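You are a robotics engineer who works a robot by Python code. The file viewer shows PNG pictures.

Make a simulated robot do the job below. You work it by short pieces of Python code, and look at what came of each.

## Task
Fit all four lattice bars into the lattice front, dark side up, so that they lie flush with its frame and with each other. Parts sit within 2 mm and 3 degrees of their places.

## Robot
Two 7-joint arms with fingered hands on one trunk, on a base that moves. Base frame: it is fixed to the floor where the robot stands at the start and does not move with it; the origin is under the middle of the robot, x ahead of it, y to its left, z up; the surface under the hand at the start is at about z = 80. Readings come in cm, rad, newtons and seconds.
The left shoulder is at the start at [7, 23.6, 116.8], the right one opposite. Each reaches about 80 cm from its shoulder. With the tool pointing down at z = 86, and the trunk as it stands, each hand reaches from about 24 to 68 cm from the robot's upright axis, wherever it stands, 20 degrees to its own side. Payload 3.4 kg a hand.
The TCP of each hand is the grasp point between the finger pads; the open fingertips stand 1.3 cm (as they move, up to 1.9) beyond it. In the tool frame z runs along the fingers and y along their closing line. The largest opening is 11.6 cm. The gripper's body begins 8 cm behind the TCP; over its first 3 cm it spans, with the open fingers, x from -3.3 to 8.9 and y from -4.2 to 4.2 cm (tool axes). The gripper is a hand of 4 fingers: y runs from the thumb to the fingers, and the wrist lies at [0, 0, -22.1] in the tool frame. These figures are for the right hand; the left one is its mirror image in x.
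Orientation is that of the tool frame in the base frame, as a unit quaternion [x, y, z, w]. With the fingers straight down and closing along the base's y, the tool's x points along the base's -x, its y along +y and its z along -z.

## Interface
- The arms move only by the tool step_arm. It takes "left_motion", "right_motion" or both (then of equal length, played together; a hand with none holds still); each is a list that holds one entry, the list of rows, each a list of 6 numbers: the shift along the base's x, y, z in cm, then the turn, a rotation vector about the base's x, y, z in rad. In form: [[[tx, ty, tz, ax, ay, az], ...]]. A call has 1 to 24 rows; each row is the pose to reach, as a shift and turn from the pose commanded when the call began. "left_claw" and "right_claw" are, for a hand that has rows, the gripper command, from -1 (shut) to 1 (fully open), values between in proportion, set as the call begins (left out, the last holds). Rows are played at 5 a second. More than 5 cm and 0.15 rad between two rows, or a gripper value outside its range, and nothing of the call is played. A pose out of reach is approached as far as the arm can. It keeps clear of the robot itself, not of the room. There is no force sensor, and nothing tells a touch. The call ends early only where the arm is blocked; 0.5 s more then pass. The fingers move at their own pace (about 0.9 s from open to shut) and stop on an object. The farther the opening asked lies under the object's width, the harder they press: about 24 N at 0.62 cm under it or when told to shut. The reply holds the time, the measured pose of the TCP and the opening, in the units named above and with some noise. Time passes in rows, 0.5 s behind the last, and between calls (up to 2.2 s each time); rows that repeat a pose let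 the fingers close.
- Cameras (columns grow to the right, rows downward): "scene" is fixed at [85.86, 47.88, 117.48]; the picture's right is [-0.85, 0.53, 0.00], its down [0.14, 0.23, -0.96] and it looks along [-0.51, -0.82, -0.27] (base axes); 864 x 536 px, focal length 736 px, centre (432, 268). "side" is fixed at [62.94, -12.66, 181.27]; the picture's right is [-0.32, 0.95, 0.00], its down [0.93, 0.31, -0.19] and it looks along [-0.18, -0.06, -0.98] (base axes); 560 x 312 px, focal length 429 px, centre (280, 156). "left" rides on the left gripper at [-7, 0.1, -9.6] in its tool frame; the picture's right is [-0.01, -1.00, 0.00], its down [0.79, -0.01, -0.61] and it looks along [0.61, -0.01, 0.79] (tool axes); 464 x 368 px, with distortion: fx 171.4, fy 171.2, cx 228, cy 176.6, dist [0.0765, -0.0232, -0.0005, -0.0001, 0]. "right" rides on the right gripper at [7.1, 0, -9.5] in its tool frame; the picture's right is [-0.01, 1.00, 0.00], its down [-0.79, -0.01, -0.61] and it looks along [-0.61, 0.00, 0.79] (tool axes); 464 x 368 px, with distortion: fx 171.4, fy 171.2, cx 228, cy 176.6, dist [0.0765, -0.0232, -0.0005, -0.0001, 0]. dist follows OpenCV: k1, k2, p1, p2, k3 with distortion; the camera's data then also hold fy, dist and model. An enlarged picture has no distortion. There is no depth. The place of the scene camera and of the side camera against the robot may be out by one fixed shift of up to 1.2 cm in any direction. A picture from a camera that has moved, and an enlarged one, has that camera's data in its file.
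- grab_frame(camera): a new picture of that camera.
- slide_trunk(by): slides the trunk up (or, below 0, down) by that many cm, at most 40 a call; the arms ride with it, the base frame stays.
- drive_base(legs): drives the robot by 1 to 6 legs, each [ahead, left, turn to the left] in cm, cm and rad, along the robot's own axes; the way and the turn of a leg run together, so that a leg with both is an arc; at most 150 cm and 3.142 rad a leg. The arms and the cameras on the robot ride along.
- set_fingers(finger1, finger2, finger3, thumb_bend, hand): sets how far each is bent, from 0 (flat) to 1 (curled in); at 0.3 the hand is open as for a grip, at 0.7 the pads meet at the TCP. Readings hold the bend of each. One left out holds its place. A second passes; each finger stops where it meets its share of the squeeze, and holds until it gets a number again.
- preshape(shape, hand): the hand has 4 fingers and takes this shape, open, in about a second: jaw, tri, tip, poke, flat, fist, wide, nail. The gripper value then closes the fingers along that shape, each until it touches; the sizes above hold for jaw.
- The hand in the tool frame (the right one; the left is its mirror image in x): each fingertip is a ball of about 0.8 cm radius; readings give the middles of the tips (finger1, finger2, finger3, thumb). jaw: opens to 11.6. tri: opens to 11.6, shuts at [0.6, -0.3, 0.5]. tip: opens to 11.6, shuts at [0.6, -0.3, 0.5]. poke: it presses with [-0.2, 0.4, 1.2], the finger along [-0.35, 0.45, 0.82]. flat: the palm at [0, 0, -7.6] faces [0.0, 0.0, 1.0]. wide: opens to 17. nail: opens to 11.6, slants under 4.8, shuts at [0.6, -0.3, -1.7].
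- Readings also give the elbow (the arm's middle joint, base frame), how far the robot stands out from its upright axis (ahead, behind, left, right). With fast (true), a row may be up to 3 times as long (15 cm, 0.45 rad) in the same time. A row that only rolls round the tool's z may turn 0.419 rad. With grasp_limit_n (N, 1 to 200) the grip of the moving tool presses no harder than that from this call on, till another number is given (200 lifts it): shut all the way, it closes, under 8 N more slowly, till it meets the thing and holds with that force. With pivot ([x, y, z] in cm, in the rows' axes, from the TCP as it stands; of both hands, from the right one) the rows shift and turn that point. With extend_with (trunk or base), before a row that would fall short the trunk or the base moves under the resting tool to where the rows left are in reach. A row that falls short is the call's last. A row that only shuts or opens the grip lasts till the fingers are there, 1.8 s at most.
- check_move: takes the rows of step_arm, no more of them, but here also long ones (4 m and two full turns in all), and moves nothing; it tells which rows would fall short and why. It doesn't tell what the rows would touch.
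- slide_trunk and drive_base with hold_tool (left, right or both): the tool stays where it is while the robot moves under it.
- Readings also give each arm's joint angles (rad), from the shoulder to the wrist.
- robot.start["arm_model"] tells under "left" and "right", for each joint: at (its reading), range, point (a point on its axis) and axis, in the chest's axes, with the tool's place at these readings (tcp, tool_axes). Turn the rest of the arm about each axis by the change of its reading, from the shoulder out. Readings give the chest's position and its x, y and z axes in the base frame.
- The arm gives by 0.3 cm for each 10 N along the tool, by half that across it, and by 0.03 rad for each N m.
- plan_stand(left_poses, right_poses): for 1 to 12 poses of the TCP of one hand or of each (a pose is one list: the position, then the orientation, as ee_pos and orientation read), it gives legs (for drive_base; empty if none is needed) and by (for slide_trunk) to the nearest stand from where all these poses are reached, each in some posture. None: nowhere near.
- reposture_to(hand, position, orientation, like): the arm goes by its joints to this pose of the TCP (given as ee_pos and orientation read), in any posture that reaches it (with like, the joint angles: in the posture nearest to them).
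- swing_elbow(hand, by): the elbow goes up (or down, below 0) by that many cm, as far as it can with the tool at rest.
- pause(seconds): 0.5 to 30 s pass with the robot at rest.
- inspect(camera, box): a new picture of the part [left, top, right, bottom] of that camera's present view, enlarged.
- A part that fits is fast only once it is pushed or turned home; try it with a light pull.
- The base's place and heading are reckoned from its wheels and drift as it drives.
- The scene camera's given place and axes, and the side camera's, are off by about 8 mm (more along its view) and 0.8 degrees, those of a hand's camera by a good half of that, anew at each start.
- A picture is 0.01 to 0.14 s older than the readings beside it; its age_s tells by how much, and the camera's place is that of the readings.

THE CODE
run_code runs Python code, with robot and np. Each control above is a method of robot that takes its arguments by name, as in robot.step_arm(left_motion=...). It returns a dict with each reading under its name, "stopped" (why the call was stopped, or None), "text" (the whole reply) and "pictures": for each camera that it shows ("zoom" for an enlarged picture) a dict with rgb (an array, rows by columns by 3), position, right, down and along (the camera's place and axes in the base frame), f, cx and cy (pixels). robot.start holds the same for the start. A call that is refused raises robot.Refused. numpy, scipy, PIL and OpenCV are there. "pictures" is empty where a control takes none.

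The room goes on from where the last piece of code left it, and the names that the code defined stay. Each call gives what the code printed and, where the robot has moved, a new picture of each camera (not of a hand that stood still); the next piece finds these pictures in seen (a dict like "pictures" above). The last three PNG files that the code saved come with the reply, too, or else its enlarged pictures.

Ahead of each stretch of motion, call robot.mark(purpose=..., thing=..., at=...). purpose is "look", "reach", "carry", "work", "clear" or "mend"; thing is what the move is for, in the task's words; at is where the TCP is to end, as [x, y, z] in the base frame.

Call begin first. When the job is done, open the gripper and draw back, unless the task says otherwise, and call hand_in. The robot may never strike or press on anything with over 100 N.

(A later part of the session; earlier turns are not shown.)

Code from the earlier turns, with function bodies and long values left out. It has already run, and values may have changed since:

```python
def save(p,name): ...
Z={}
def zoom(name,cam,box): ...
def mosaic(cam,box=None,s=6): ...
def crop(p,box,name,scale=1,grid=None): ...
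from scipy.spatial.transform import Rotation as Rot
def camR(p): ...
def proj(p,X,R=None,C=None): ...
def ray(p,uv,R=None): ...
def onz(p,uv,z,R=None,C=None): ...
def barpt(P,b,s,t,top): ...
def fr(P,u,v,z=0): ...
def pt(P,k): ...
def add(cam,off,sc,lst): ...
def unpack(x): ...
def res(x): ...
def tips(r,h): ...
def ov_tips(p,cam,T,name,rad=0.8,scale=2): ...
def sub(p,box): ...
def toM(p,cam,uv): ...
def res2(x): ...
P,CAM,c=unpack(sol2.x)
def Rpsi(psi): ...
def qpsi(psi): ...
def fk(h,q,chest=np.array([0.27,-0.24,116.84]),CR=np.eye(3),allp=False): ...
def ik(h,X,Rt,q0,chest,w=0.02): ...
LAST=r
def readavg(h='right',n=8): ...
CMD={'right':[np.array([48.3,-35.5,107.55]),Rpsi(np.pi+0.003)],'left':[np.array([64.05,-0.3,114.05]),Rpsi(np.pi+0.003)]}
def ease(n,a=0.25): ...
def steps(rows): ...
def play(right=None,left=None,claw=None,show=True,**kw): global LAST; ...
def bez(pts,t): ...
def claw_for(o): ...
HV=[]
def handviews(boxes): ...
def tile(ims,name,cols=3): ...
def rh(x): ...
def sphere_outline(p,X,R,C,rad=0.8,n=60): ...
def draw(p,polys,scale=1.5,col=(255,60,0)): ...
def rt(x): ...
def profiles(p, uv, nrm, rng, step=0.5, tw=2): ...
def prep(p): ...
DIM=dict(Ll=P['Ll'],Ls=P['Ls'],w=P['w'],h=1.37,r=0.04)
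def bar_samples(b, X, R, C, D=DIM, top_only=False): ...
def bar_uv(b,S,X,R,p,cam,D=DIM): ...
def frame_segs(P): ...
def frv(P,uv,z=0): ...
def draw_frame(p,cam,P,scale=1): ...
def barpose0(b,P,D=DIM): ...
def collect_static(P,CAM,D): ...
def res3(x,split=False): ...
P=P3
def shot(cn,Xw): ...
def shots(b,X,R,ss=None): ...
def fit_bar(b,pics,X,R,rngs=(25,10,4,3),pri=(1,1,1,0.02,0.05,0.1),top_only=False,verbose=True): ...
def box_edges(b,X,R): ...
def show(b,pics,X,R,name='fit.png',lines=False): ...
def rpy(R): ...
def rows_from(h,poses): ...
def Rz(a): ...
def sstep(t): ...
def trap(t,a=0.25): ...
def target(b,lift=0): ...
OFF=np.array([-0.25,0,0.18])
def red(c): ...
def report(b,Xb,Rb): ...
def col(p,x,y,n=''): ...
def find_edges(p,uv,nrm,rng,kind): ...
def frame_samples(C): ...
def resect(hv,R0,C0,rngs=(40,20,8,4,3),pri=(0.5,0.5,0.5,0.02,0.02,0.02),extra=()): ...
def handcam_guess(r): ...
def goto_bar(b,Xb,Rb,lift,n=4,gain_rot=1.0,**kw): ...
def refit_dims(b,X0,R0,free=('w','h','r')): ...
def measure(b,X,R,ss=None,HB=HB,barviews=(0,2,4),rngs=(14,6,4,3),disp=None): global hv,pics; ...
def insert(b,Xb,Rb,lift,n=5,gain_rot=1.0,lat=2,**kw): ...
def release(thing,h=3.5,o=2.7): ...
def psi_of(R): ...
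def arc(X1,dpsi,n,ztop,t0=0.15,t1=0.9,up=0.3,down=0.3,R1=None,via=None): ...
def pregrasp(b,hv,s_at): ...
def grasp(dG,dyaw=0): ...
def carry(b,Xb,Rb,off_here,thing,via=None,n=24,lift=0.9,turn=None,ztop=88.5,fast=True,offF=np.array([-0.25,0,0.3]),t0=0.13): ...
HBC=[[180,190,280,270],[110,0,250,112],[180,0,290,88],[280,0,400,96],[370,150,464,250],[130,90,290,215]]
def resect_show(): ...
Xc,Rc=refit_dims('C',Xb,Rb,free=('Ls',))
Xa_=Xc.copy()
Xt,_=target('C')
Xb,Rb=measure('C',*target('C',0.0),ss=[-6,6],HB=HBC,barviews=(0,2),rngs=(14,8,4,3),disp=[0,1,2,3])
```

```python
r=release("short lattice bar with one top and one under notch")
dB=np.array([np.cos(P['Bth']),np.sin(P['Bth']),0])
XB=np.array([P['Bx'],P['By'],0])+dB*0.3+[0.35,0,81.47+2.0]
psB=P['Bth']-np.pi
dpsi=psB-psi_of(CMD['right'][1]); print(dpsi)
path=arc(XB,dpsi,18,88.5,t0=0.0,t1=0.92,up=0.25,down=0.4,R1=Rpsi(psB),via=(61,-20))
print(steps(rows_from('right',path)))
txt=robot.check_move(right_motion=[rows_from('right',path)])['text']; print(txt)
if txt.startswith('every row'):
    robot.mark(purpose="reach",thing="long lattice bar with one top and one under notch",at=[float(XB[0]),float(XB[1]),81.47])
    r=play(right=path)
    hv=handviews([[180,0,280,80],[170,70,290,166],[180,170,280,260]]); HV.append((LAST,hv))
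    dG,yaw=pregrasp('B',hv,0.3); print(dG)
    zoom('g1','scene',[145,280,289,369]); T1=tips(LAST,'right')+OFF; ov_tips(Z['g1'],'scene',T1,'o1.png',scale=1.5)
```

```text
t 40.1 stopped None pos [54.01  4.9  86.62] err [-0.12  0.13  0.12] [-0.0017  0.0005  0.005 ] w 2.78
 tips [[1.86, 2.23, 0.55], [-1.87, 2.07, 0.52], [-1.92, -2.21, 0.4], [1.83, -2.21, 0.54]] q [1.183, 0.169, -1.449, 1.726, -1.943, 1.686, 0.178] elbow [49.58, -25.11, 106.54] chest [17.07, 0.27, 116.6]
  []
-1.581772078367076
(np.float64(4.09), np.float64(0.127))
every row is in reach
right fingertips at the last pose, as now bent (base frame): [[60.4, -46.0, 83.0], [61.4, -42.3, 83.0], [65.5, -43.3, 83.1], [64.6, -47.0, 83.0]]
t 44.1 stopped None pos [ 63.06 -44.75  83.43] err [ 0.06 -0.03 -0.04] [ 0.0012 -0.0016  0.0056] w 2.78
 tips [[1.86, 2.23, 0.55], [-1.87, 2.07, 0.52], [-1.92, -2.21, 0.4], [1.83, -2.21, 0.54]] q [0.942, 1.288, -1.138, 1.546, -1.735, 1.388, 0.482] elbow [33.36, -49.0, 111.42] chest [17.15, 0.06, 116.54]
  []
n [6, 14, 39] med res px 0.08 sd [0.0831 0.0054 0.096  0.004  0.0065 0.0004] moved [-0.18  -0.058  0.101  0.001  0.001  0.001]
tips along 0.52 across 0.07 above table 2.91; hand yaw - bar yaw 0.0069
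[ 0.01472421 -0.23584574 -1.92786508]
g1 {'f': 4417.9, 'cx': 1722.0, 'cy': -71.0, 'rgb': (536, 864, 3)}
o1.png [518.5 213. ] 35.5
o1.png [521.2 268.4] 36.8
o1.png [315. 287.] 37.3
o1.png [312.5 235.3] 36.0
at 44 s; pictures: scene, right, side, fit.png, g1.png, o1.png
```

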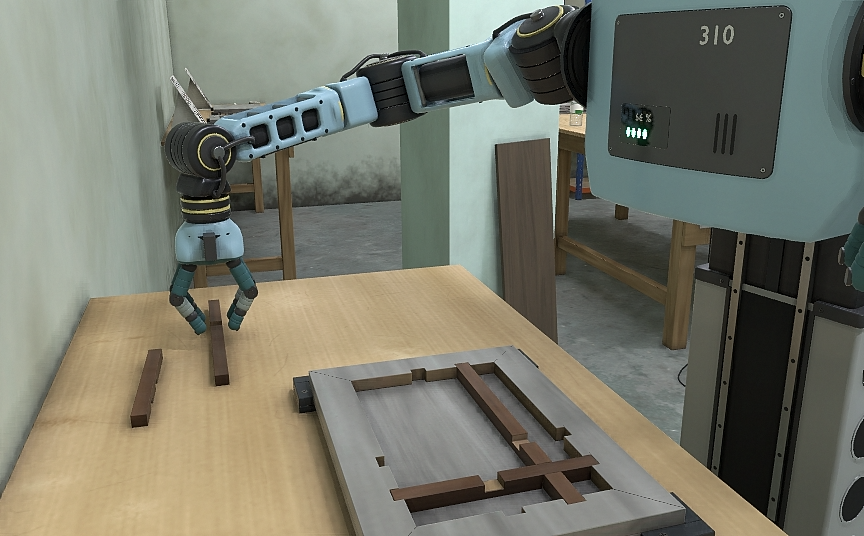

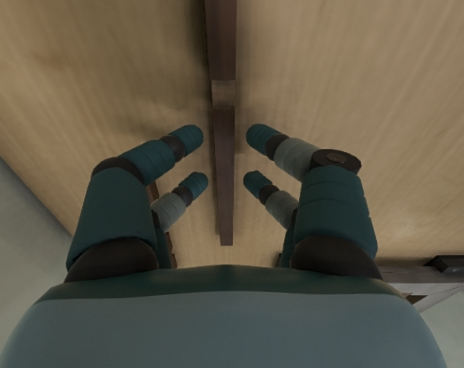

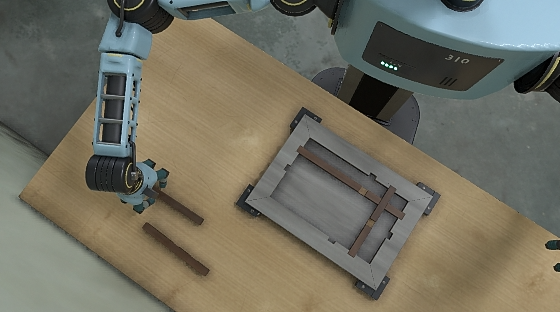

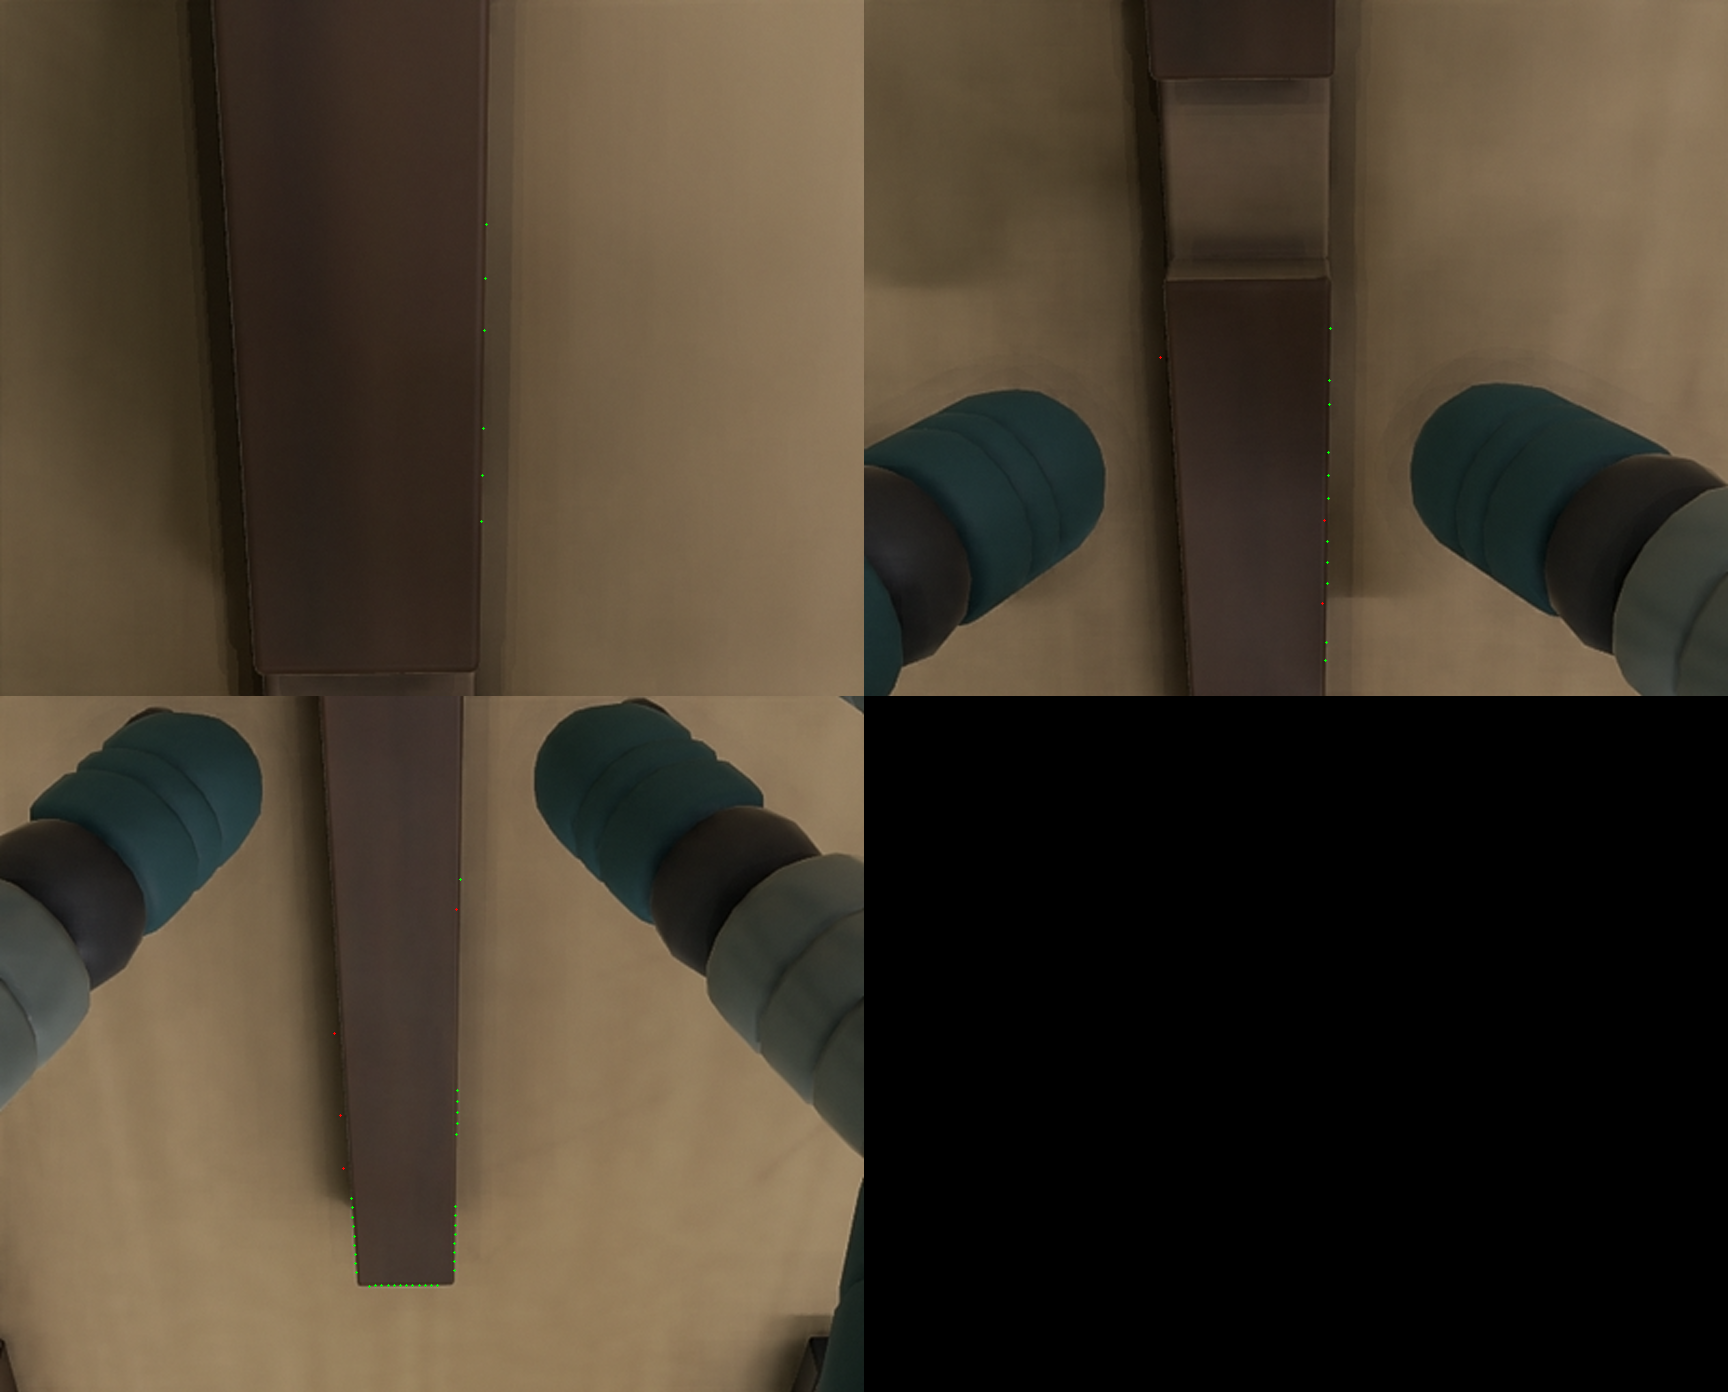

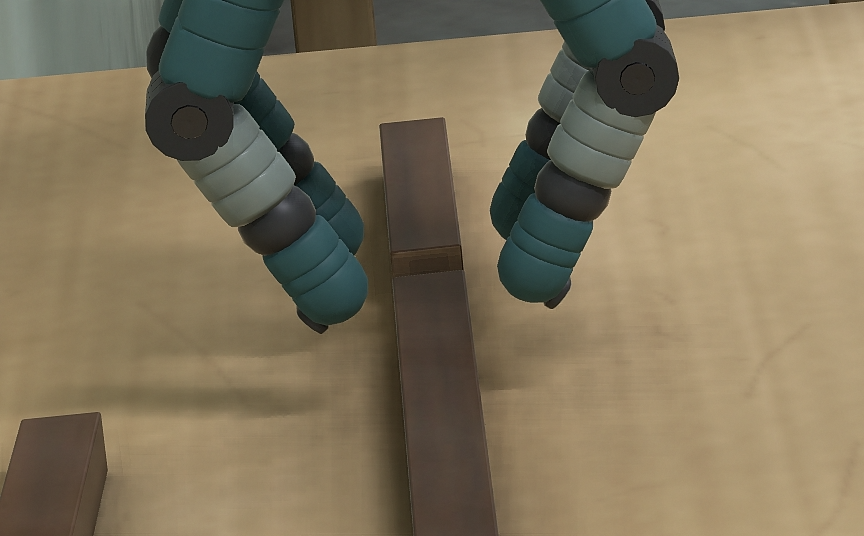

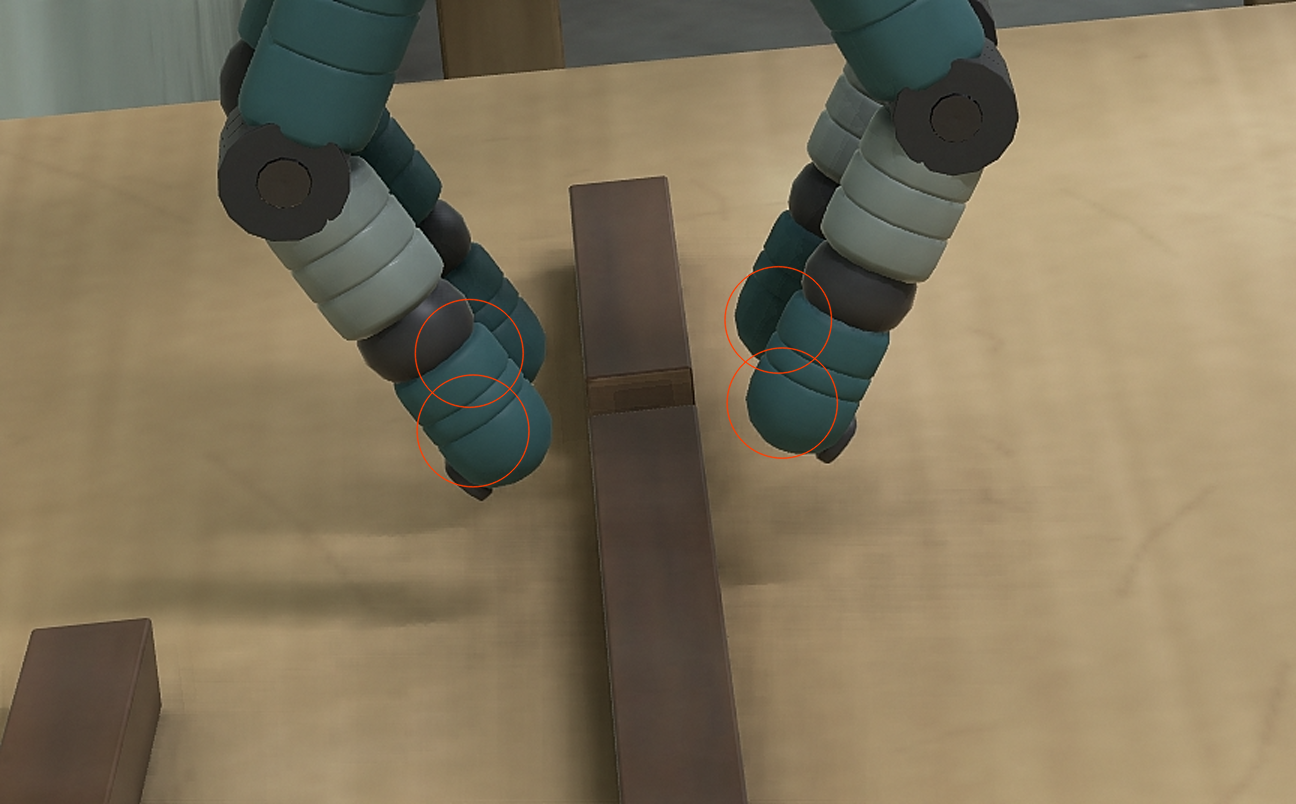

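```python
r=grasp(np.array([0.06,-0.15,-1.98]),0)
X,R=barpose0('B',P); pics=shots('B',X,R,[-9,9])
Xb,Rb=fit_bar('B',pics,X,R,rngs=(40,20,8,4,3),pri=(1,1,0.08,0.008,0.005,0.1)); print(Xb,rpy(Rb)); show('B',pics,Xb,Rb,lines=True)
```

```text
t 45.7 stopped None pos [ 63.02 -44.86  81.57] err [-0.04  0.01  0.08] [ 0.0012 -0.0016  0.0056] w 2.78
 tips [[1.86, 2.23, 0.55], [-1.87, 2.07, 0.52], [-1.92, -2.21, 0.4], [1.83, -2.21, 0.54]] q [0.915, 1.265, -1.152, 1.51, -1.747, 1.344, 0.469] elbow [33.36, -48.72, 111.08] chest [17.15, 0.06, 116.54]
  []
t 47.0 stopped None pos [ 63.03 -44.85  81.55] err [-0.03  0.02  0.06] [ 0.0012 -0.0016  0.0056] w 1.25
 tips [[1.88, 1.35, 0.4], [-1.88, 1.22, 0.37], [-1.89, -1.28, 0.42], [1.86, -1.24, 0.36]] q [0.915, 1.265, -1.152, 1.51, -1.747, 1.344, 0.469] elbow [33.56, -48.67, 111.3] chest [17.15, 0.05, 116.53]
  []
n [68, 66, 1, 67] med res px 0.20 sd [0.0064 0.0018 0.0044 0.0034 0.0002 0.0001] moved [-0.104 -0.038 -0.035  0.007  0.003 -0.02 ]
[ 62.58568949 -45.12407172  80.70436136] [0.00740977 0.00318639 1.30445735]
at 47 s; pictures: scene, right, side, fit.png
```

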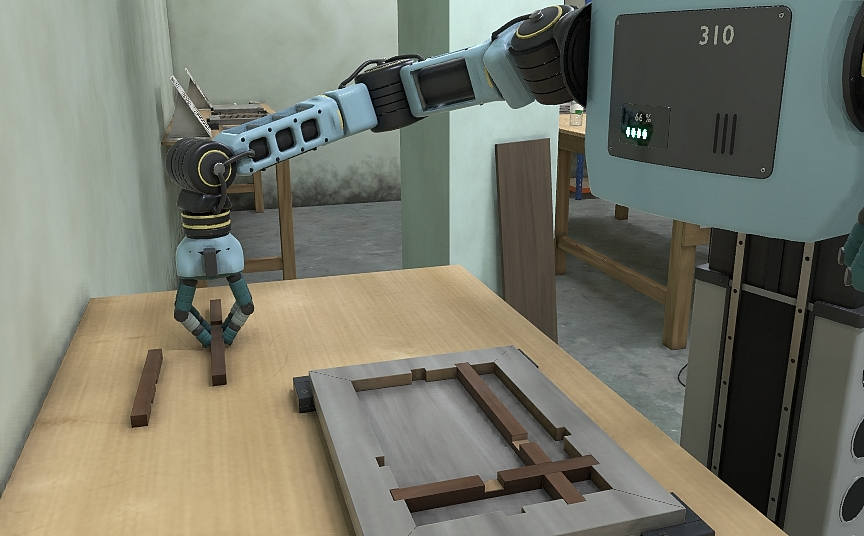

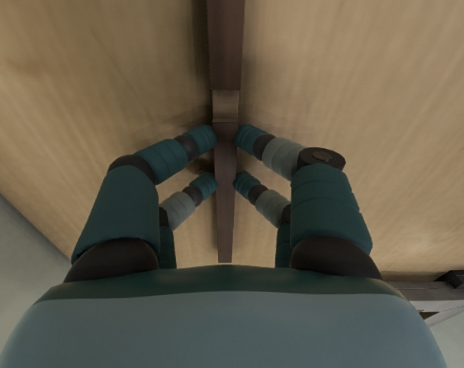

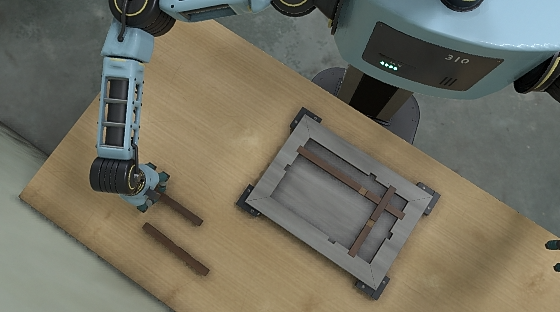

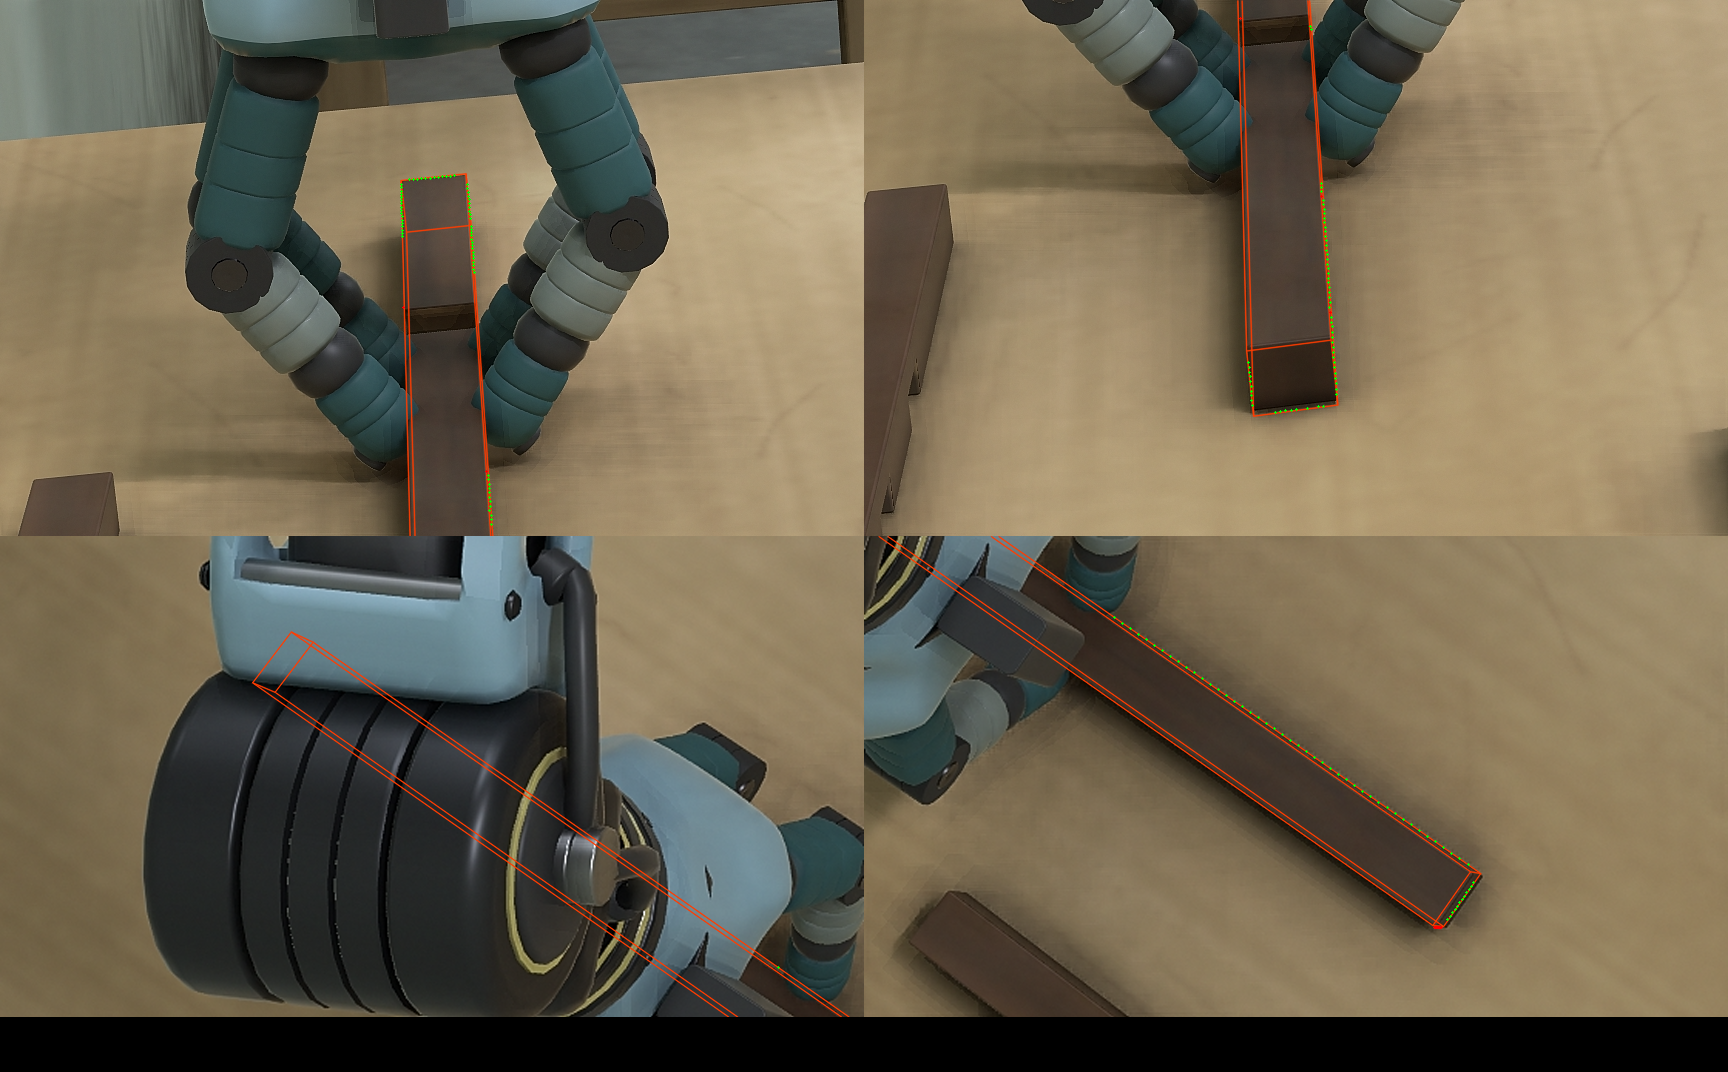

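```python
r=carry('B',np.array([62.6,-45.04,80.77]),Rz(1.3045),np.array([-0.5,0,0.15]),"long lattice bar with one top and one under notch",via=(60,-22))
HBB=[[185,190,285,280],[60,0,190,105],[150,70,280,175],[300,0,420,120],[190,0,290,80],[290,80,400,200]]
Xb,Rb=measure('B',*target('B',P['fd']+0.9),ss=[-12,-3,12],HB=HBB,barviews=(0,2,4),rngs=(40,25,10,4,3),disp=[0,1,2,3,5,6])
resect_show()
```

```text
[52.0162304  -3.91985433 85.31727919] 3.1440413348048843 (np.float64(3.2), np.float64(0.227))
every row is in reach
right fingertips at the last pose, as now bent (base frame): [[53.7, -2.3, 85.0], [52.7, -6.0, 85.0], [50.3, -5.4, 84.9], [51.3, -1.7, 85.0]]
t 52.1 stopped None pos [52.09 -3.76 85.4 ] err [0.07 0.16 0.08] [-0.0003 -0.0028  0.0032] w 1.27
 tips [[1.88, 1.35, 0.4], [-1.88, 1.22, 0.37], [-1.89, -1.28, 0.42], [1.86, -1.24, 0.36]] q [1.14, 0.503, -1.466, 2.04, -1.958, 1.642, -1.391] elbow [46.89, -34.05, 106.38] chest [17.15, 0.18, 116.75]
  []
resect n [33, 16, 34, 30] med 0.09 sd [0.0189 0.0112 0.0031 0.0004 0.0009 0.001 ] moved [-0.148 -0.074  0.027  0.002  0.001 -0.001]
n [59, 50, 11, 38, 13, 49, 10] med res px 0.12 sd [0.004  0.0018 0.003  0.0032 0.0002 0.0002] moved [-0.099  0.173 -0.074 -0.     0.002 -0.004]
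centre off (s,t,z) cm [-0.099  0.173  2.223] roll,pitch,yaw [-0.0005  0.0016 -0.0038]
  end -1 [-0.099  0.226  2.245]
  end 1 [-0.099  0.119  2.201]
at 52 s; pictures: scene, right, side, hv.png
```

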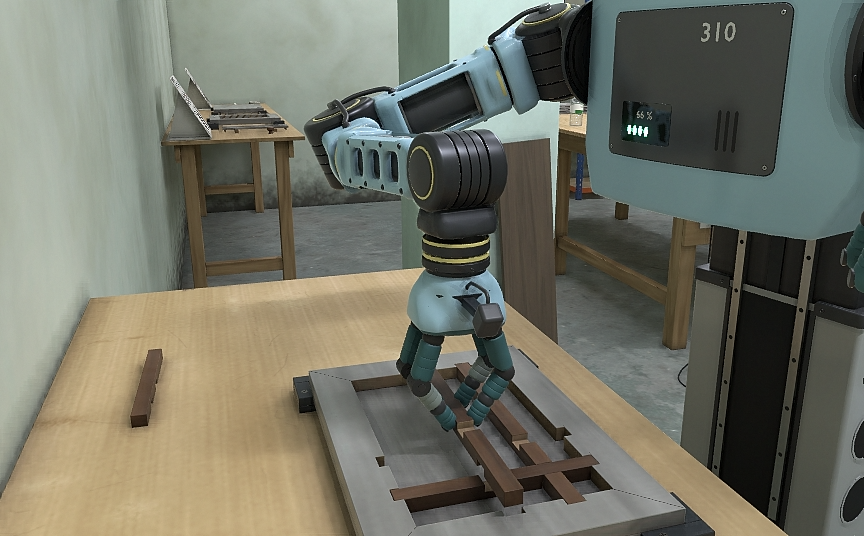

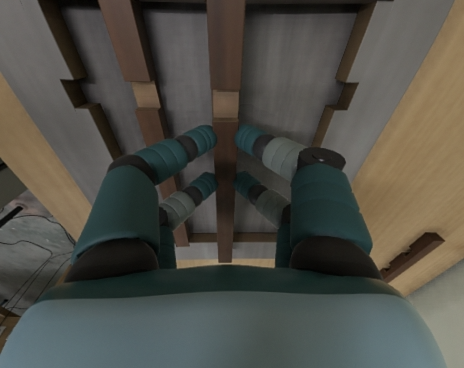

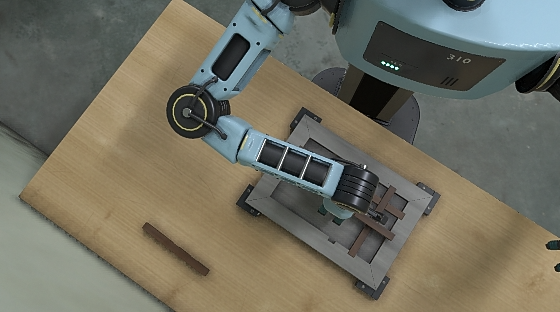

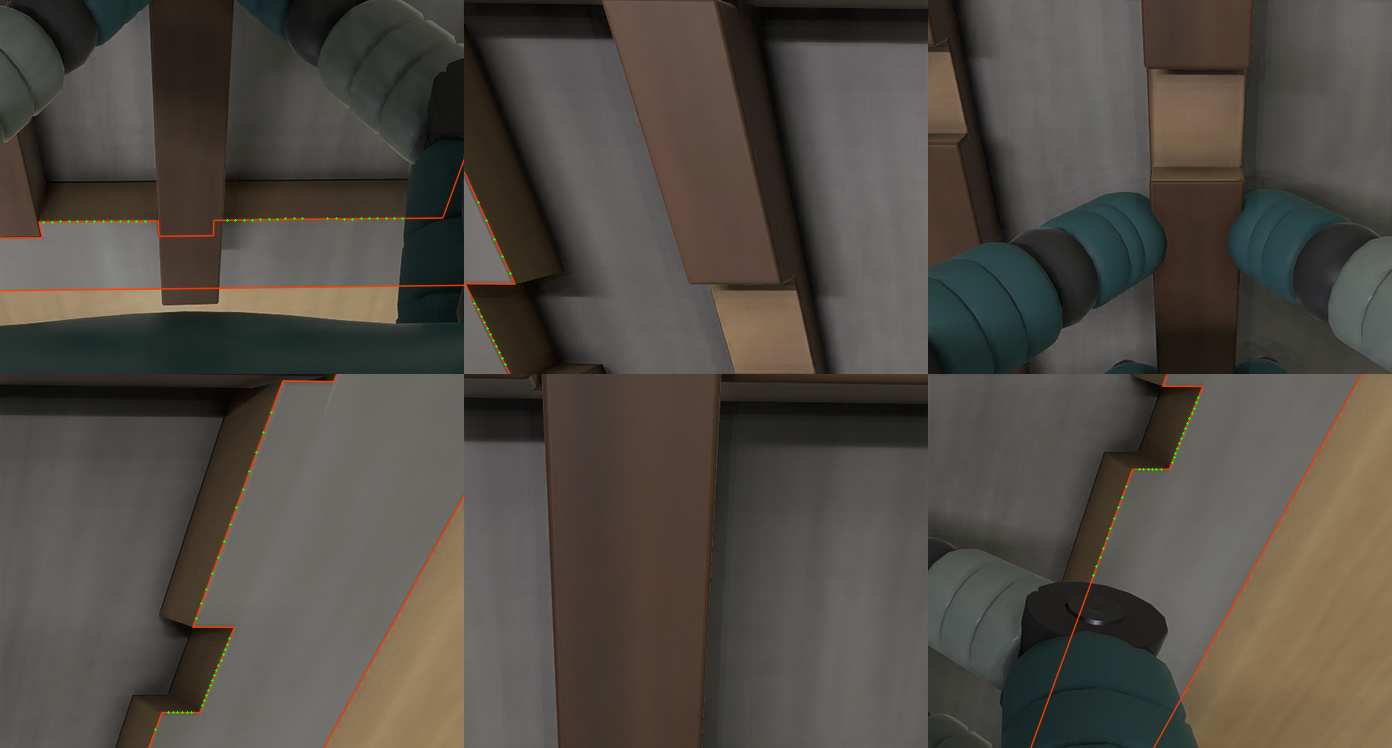

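```python
Xc,Rc=refit_dims('B',Xb,Rb,free=('Ll',))
r=goto_bar('B',Xc,Rz(psi_of(Rc)),P['fd']+0.15,gain_rot=1.0,n=3)
HBB[2]=[50,50,150,130]
Xb,Rb=measure('B',*target('B',P['fd']+0.15),ss=[-12,-3,12],HB=HBB,barviews=(0,4),rngs=(14,8,4,3),disp=[0,2,3,6])
Xc,Rc=refit_dims('B',Xb,Rb,free=('Ll',))
```

```text
dims {'Ll': np.float64(28.137)} med 0.13535345235707313 [0.008  0.0018 0.0034 0.0033 0.0003 0.0002 0.0172]
centre off (s,t,z) cm [-0.076  0.17   2.216] roll,pitch,yaw [-0.0068  0.0024 -0.0041]
  end -1 [-0.075  0.227  2.249]
  end 1 [-0.076  0.112  2.183]
shift [-0.183 -0.029 -0.668] turn [0.     0.     0.0041]
t 53.3 stopped None pos [51.81 -3.92 84.7 ] err [-0.02  0.03  0.05] [ 0.0025 -0.0031 -0.0009] w 1.26
 tips [[1.88, 1.35, 0.4], [-1.88, 1.22, 0.37], [-1.89, -1.28, 0.42], [1.86, -1.24, 0.36]] q [1.127, 0.508, -1.478, 2.042, -1.977, 1.627, -1.391] elbow [46.96, -34.26, 106.31] chest [17.15, 0.18, 116.75]
  []
resect n [32, 4, 29, 34, 30] med 0.07 sd [0.0151 0.0047 0.0021 0.0002 0.0008 0.0003] moved [-0.054 -0.007 -0.034  0.     0.002 -0.002]
n [44, 42, 16, 35, 14, 40] med res px 0.13 sd [0.0044 0.0023 0.0033 0.004  0.0002 0.0002] moved [ 0.055 -0.001 -0.076 -0.005  0.003 -0.005]
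centre off (s,t,z) cm [ 5.500e-02 -1.000e-03  1.471e+00] roll,pitch,yaw [-0.0052  0.0027 -0.0045]
  end -1 [0.055 0.062 1.509]
  end 1 [ 0.055 -0.065  1.434]
dims {'Ll': np.float64(28.144)} med 0.08653687524679503 [0.0088 0.0023 0.0037 0.0039 0.0004 0.0002 0.0183]
centre off (s,t,z) cm [ 0.082 -0.004  1.465] roll,pitch,yaw [-0.0106  0.0039 -0.005 ]
  end -1 [0.082 0.066 1.52 ]
  end 1 [ 0.081 -0.075  1.41 ]
at 53 s; pictures: scene, right, side, fit.png
```

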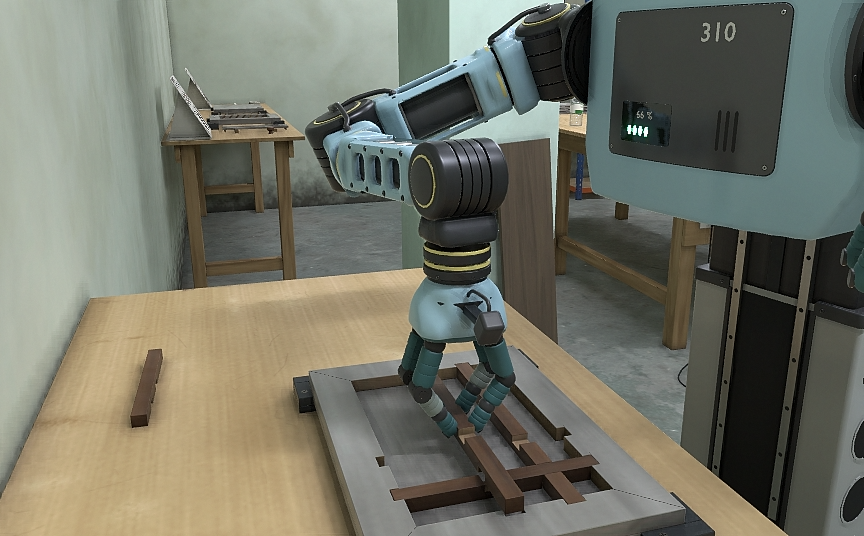

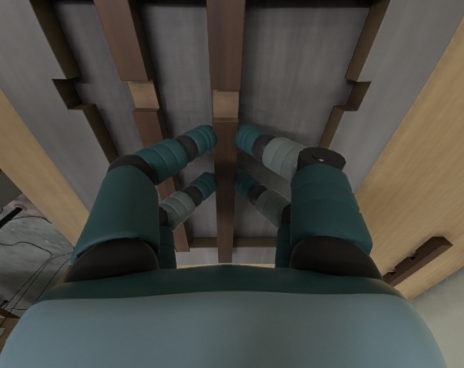

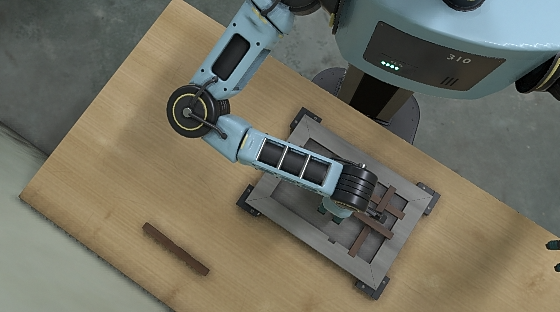

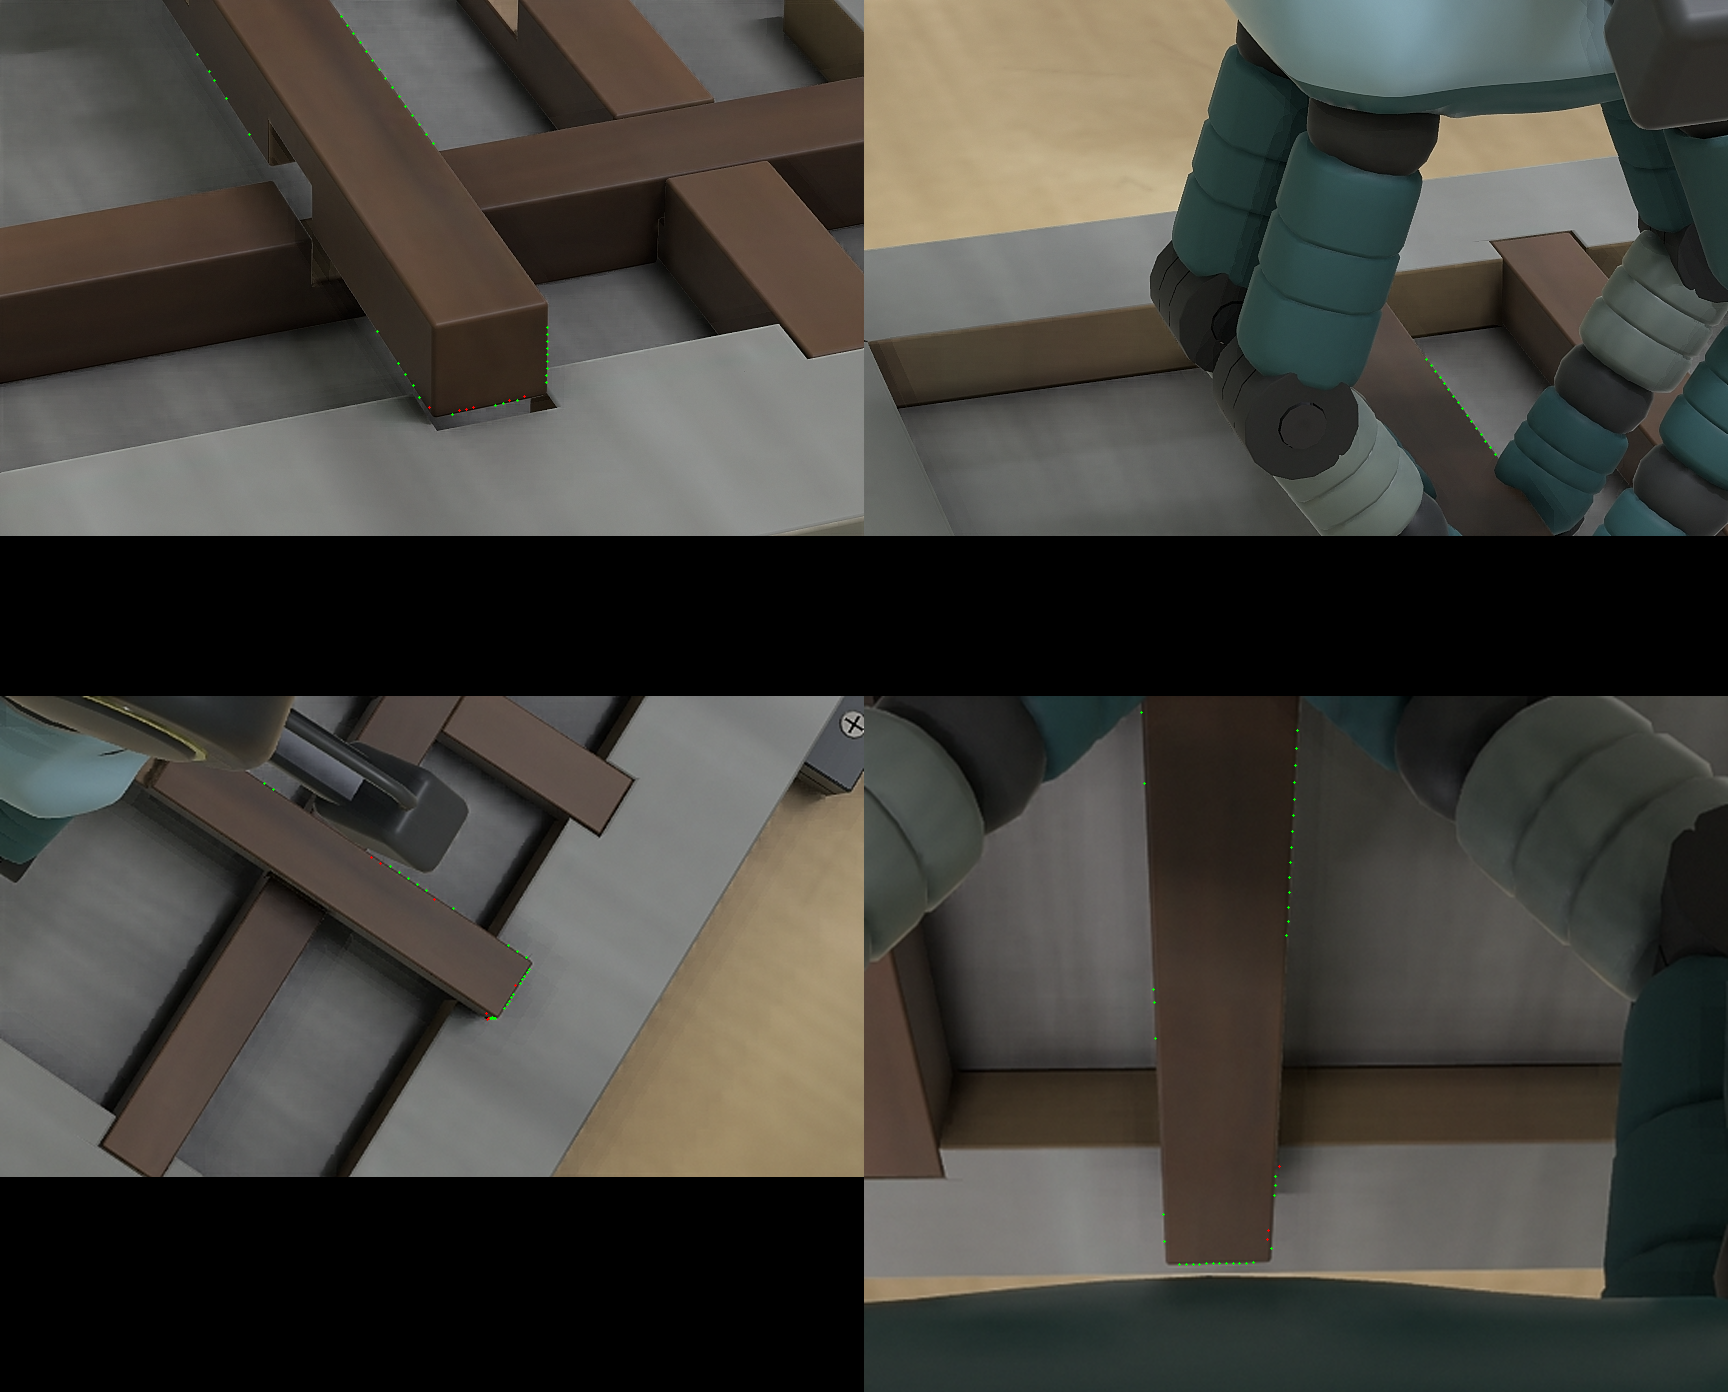

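```python
DIM['Ll']=28.12
def nudge(b,ds,dt,dz,dyaw,dpitch=0,n=5,lat=2,Xb=None):
    Xt,Rt=target(b); X0,R0=CMD['right']; rel=X0+OFF-Xb; out=[]
    dv=Rt@np.array([0,dpitch,dyaw])
    for k in range(1,n+1):
        a=min(1,k/max(1,lat-1)); z=float(sstep((k-lat+1)/(n-lat+1))); dR=Rot.from_rotvec(dv*a).as_matrix()
        out.append((Xb+Rt@np.array([ds*a,dt*a,dz*z])+dR@rel-OFF,dR@R0))
    return play(right=out)
r=nudge('B',-0.05,0.0,-0.42,0.008,-0.002,n=6,lat=3,Xb=Xc)
Xb,Rb=measure('B',*target('B',1.05),ss=[-12,-3,12],HB=HBB,barviews=(0,4),rngs=(20,10,4,3),disp=[0,2,3,6])
```

```text
t 54.9 stopped None pos [51.85 -3.77 84.5 ] err [0.   0.13 0.27] [ 0.006  -0.0024 -0.0005] w 1.26
 tips [[1.88, 1.35, 0.4], [-1.88, 1.22, 0.37], [-1.89, -1.28, 0.42], [1.86, -1.24, 0.36]] q [1.124, 0.504, -1.485, 2.035, -1.983, 1.62, -1.4] elbow [47.24, -34.23, 106.03] chest [17.15, 0.17, 116.75]
  []
resect n [31, 1, 28, 33, 30] med 0.06 sd [0.0145 0.0045 0.002  0.0002 0.0008 0.0003] moved [-0.083 -0.062 -0.171 -0.     0.002 -0.003]
n [51, 43, 20, 37, 13, 28] med res px 0.13 sd [0.0038 0.0023 0.0032 0.0041 0.0002 0.0002] moved [-0.02  -0.024  0.097 -0.01   0.015  0.001]
centre off (s,t,z) cm [-0.02  -0.024  1.147] roll,pitch,yaw [-0.0099  0.0153  0.0006]
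  end -1 [-0.019 -0.032  1.362]
  end 1 [-0.022 -0.016  0.932]
at 55 s; pictures: scene, right, side, fit.png
```

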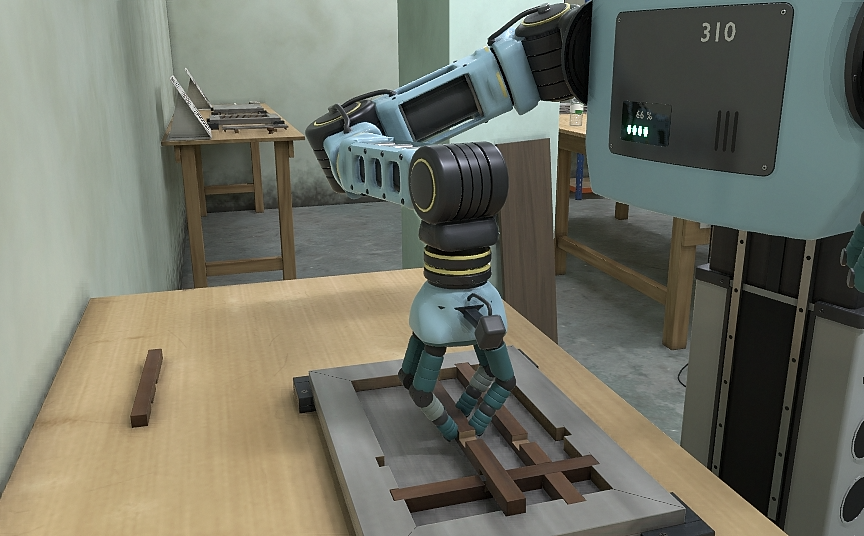

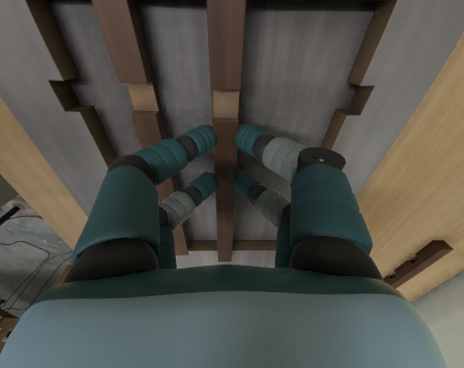

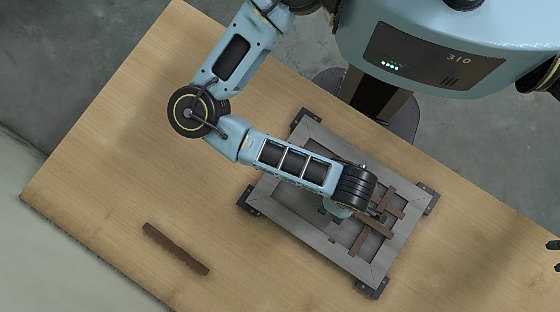

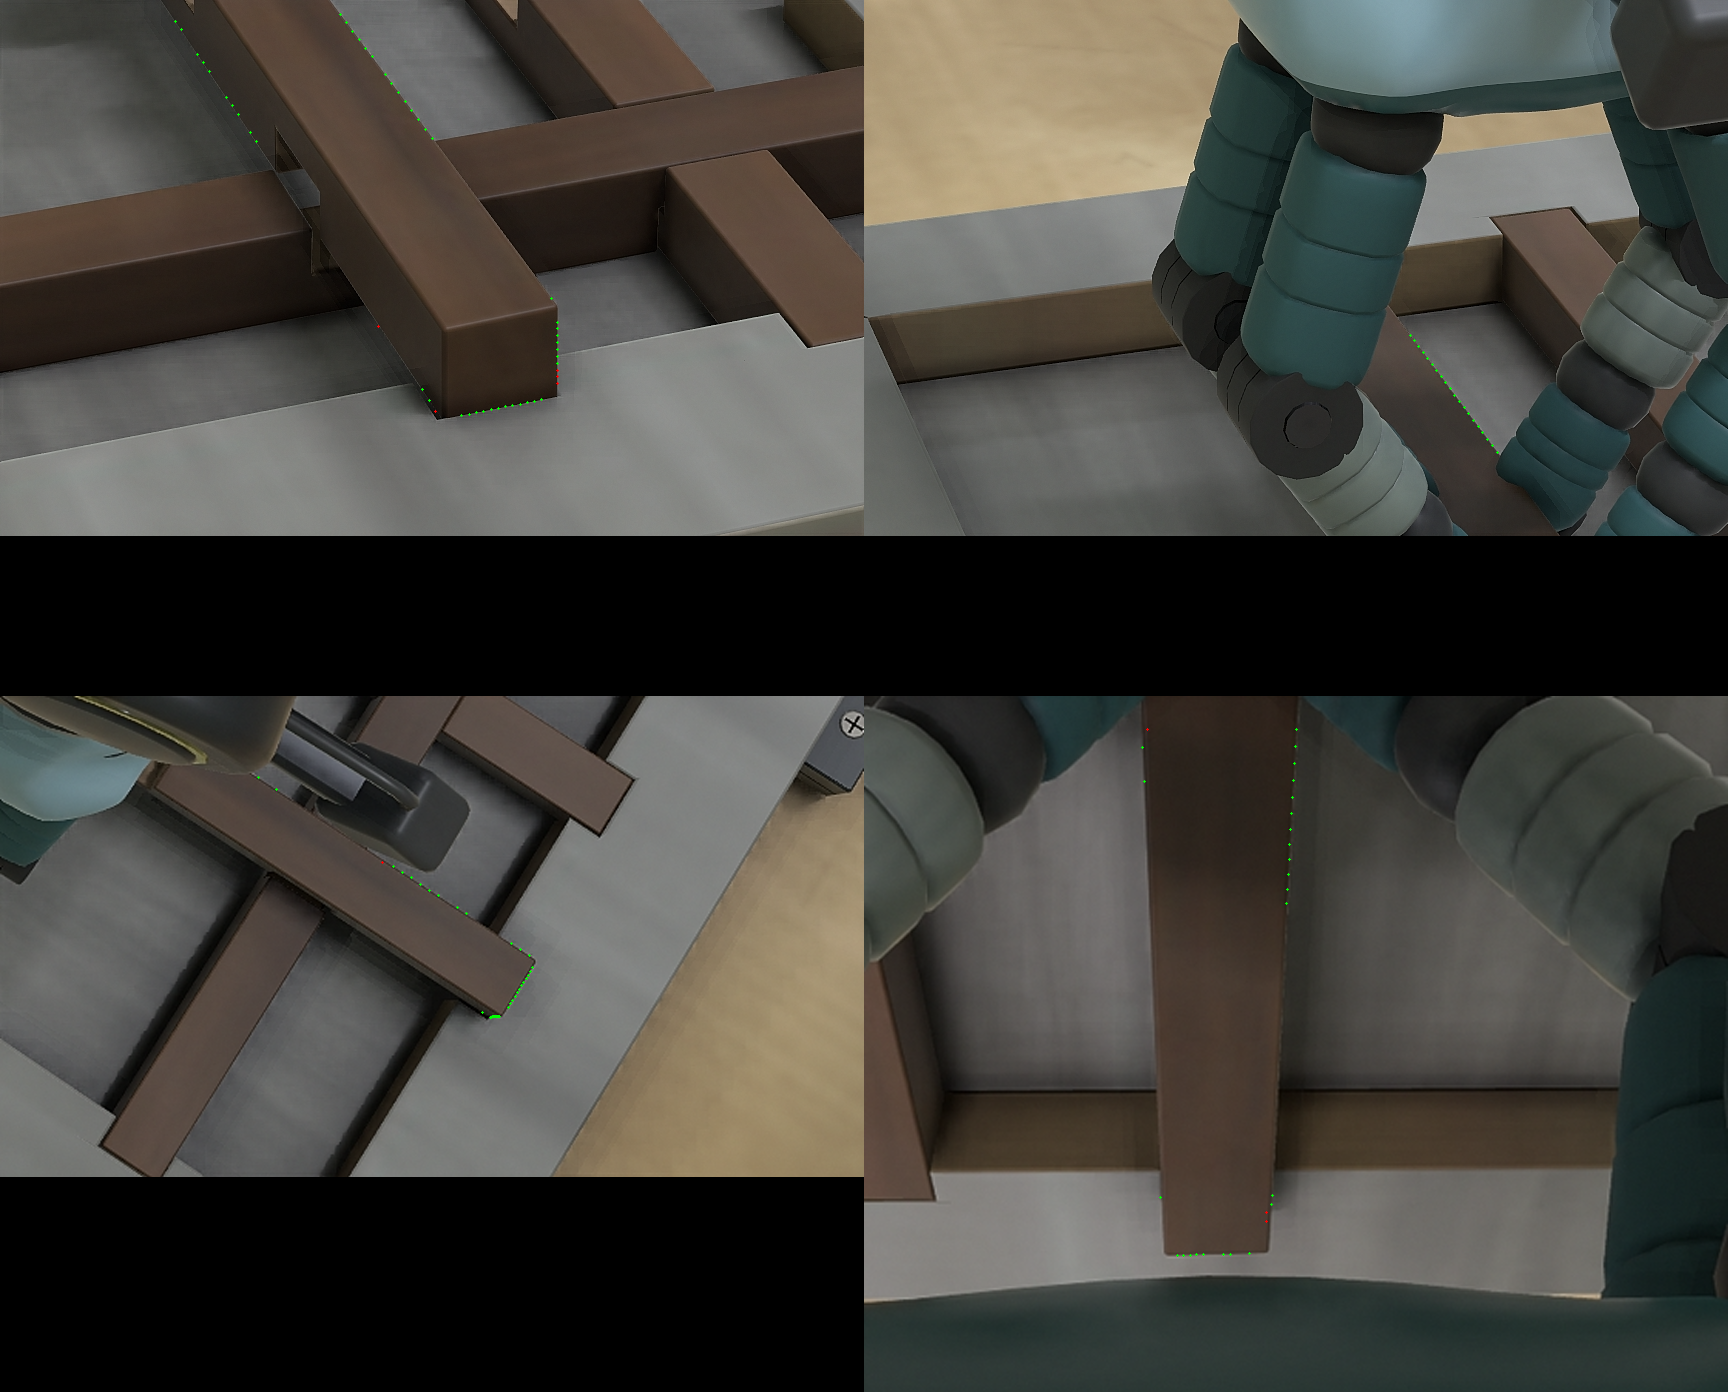

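```python
q=sub(pics[0],[400,270,600,440]); q2=sub(pics[3],[270,235,390,312])
tile([draw(q,[proj(q,e,*CAM['scene']) for e in box_edges('B',Xb,Rb)]+draw_frame(q,CAM['scene'],P),4),draw(q,[],4)],'o1.png',2)
Rm=Rot.from_quat(LAST['right_orientation']).as_matrix()
for k in(-3,-2,-1):
    cam=HV[k][1][0]['cam']; print(target('B')[1].T@(cam[1]-target('B')[0]),Rot.from_matrix(target('B')[1].T@cam[0]@HV[-2][1][0]['cam'][0].T@target('B')[1]).as_rotvec().round(4))
```

```text
[-6.42767577  0.12069436 12.99756028] [ 0.0008 -0.0014  0.0012]
[-6.26100786 -0.03017257 12.25472299] [ 0. -0. -0.]
[-6.34483454 -0.08364639 11.92558216] [-0.0012  0.0008  0.0079]
at 55 s; pictures: o1.png
```

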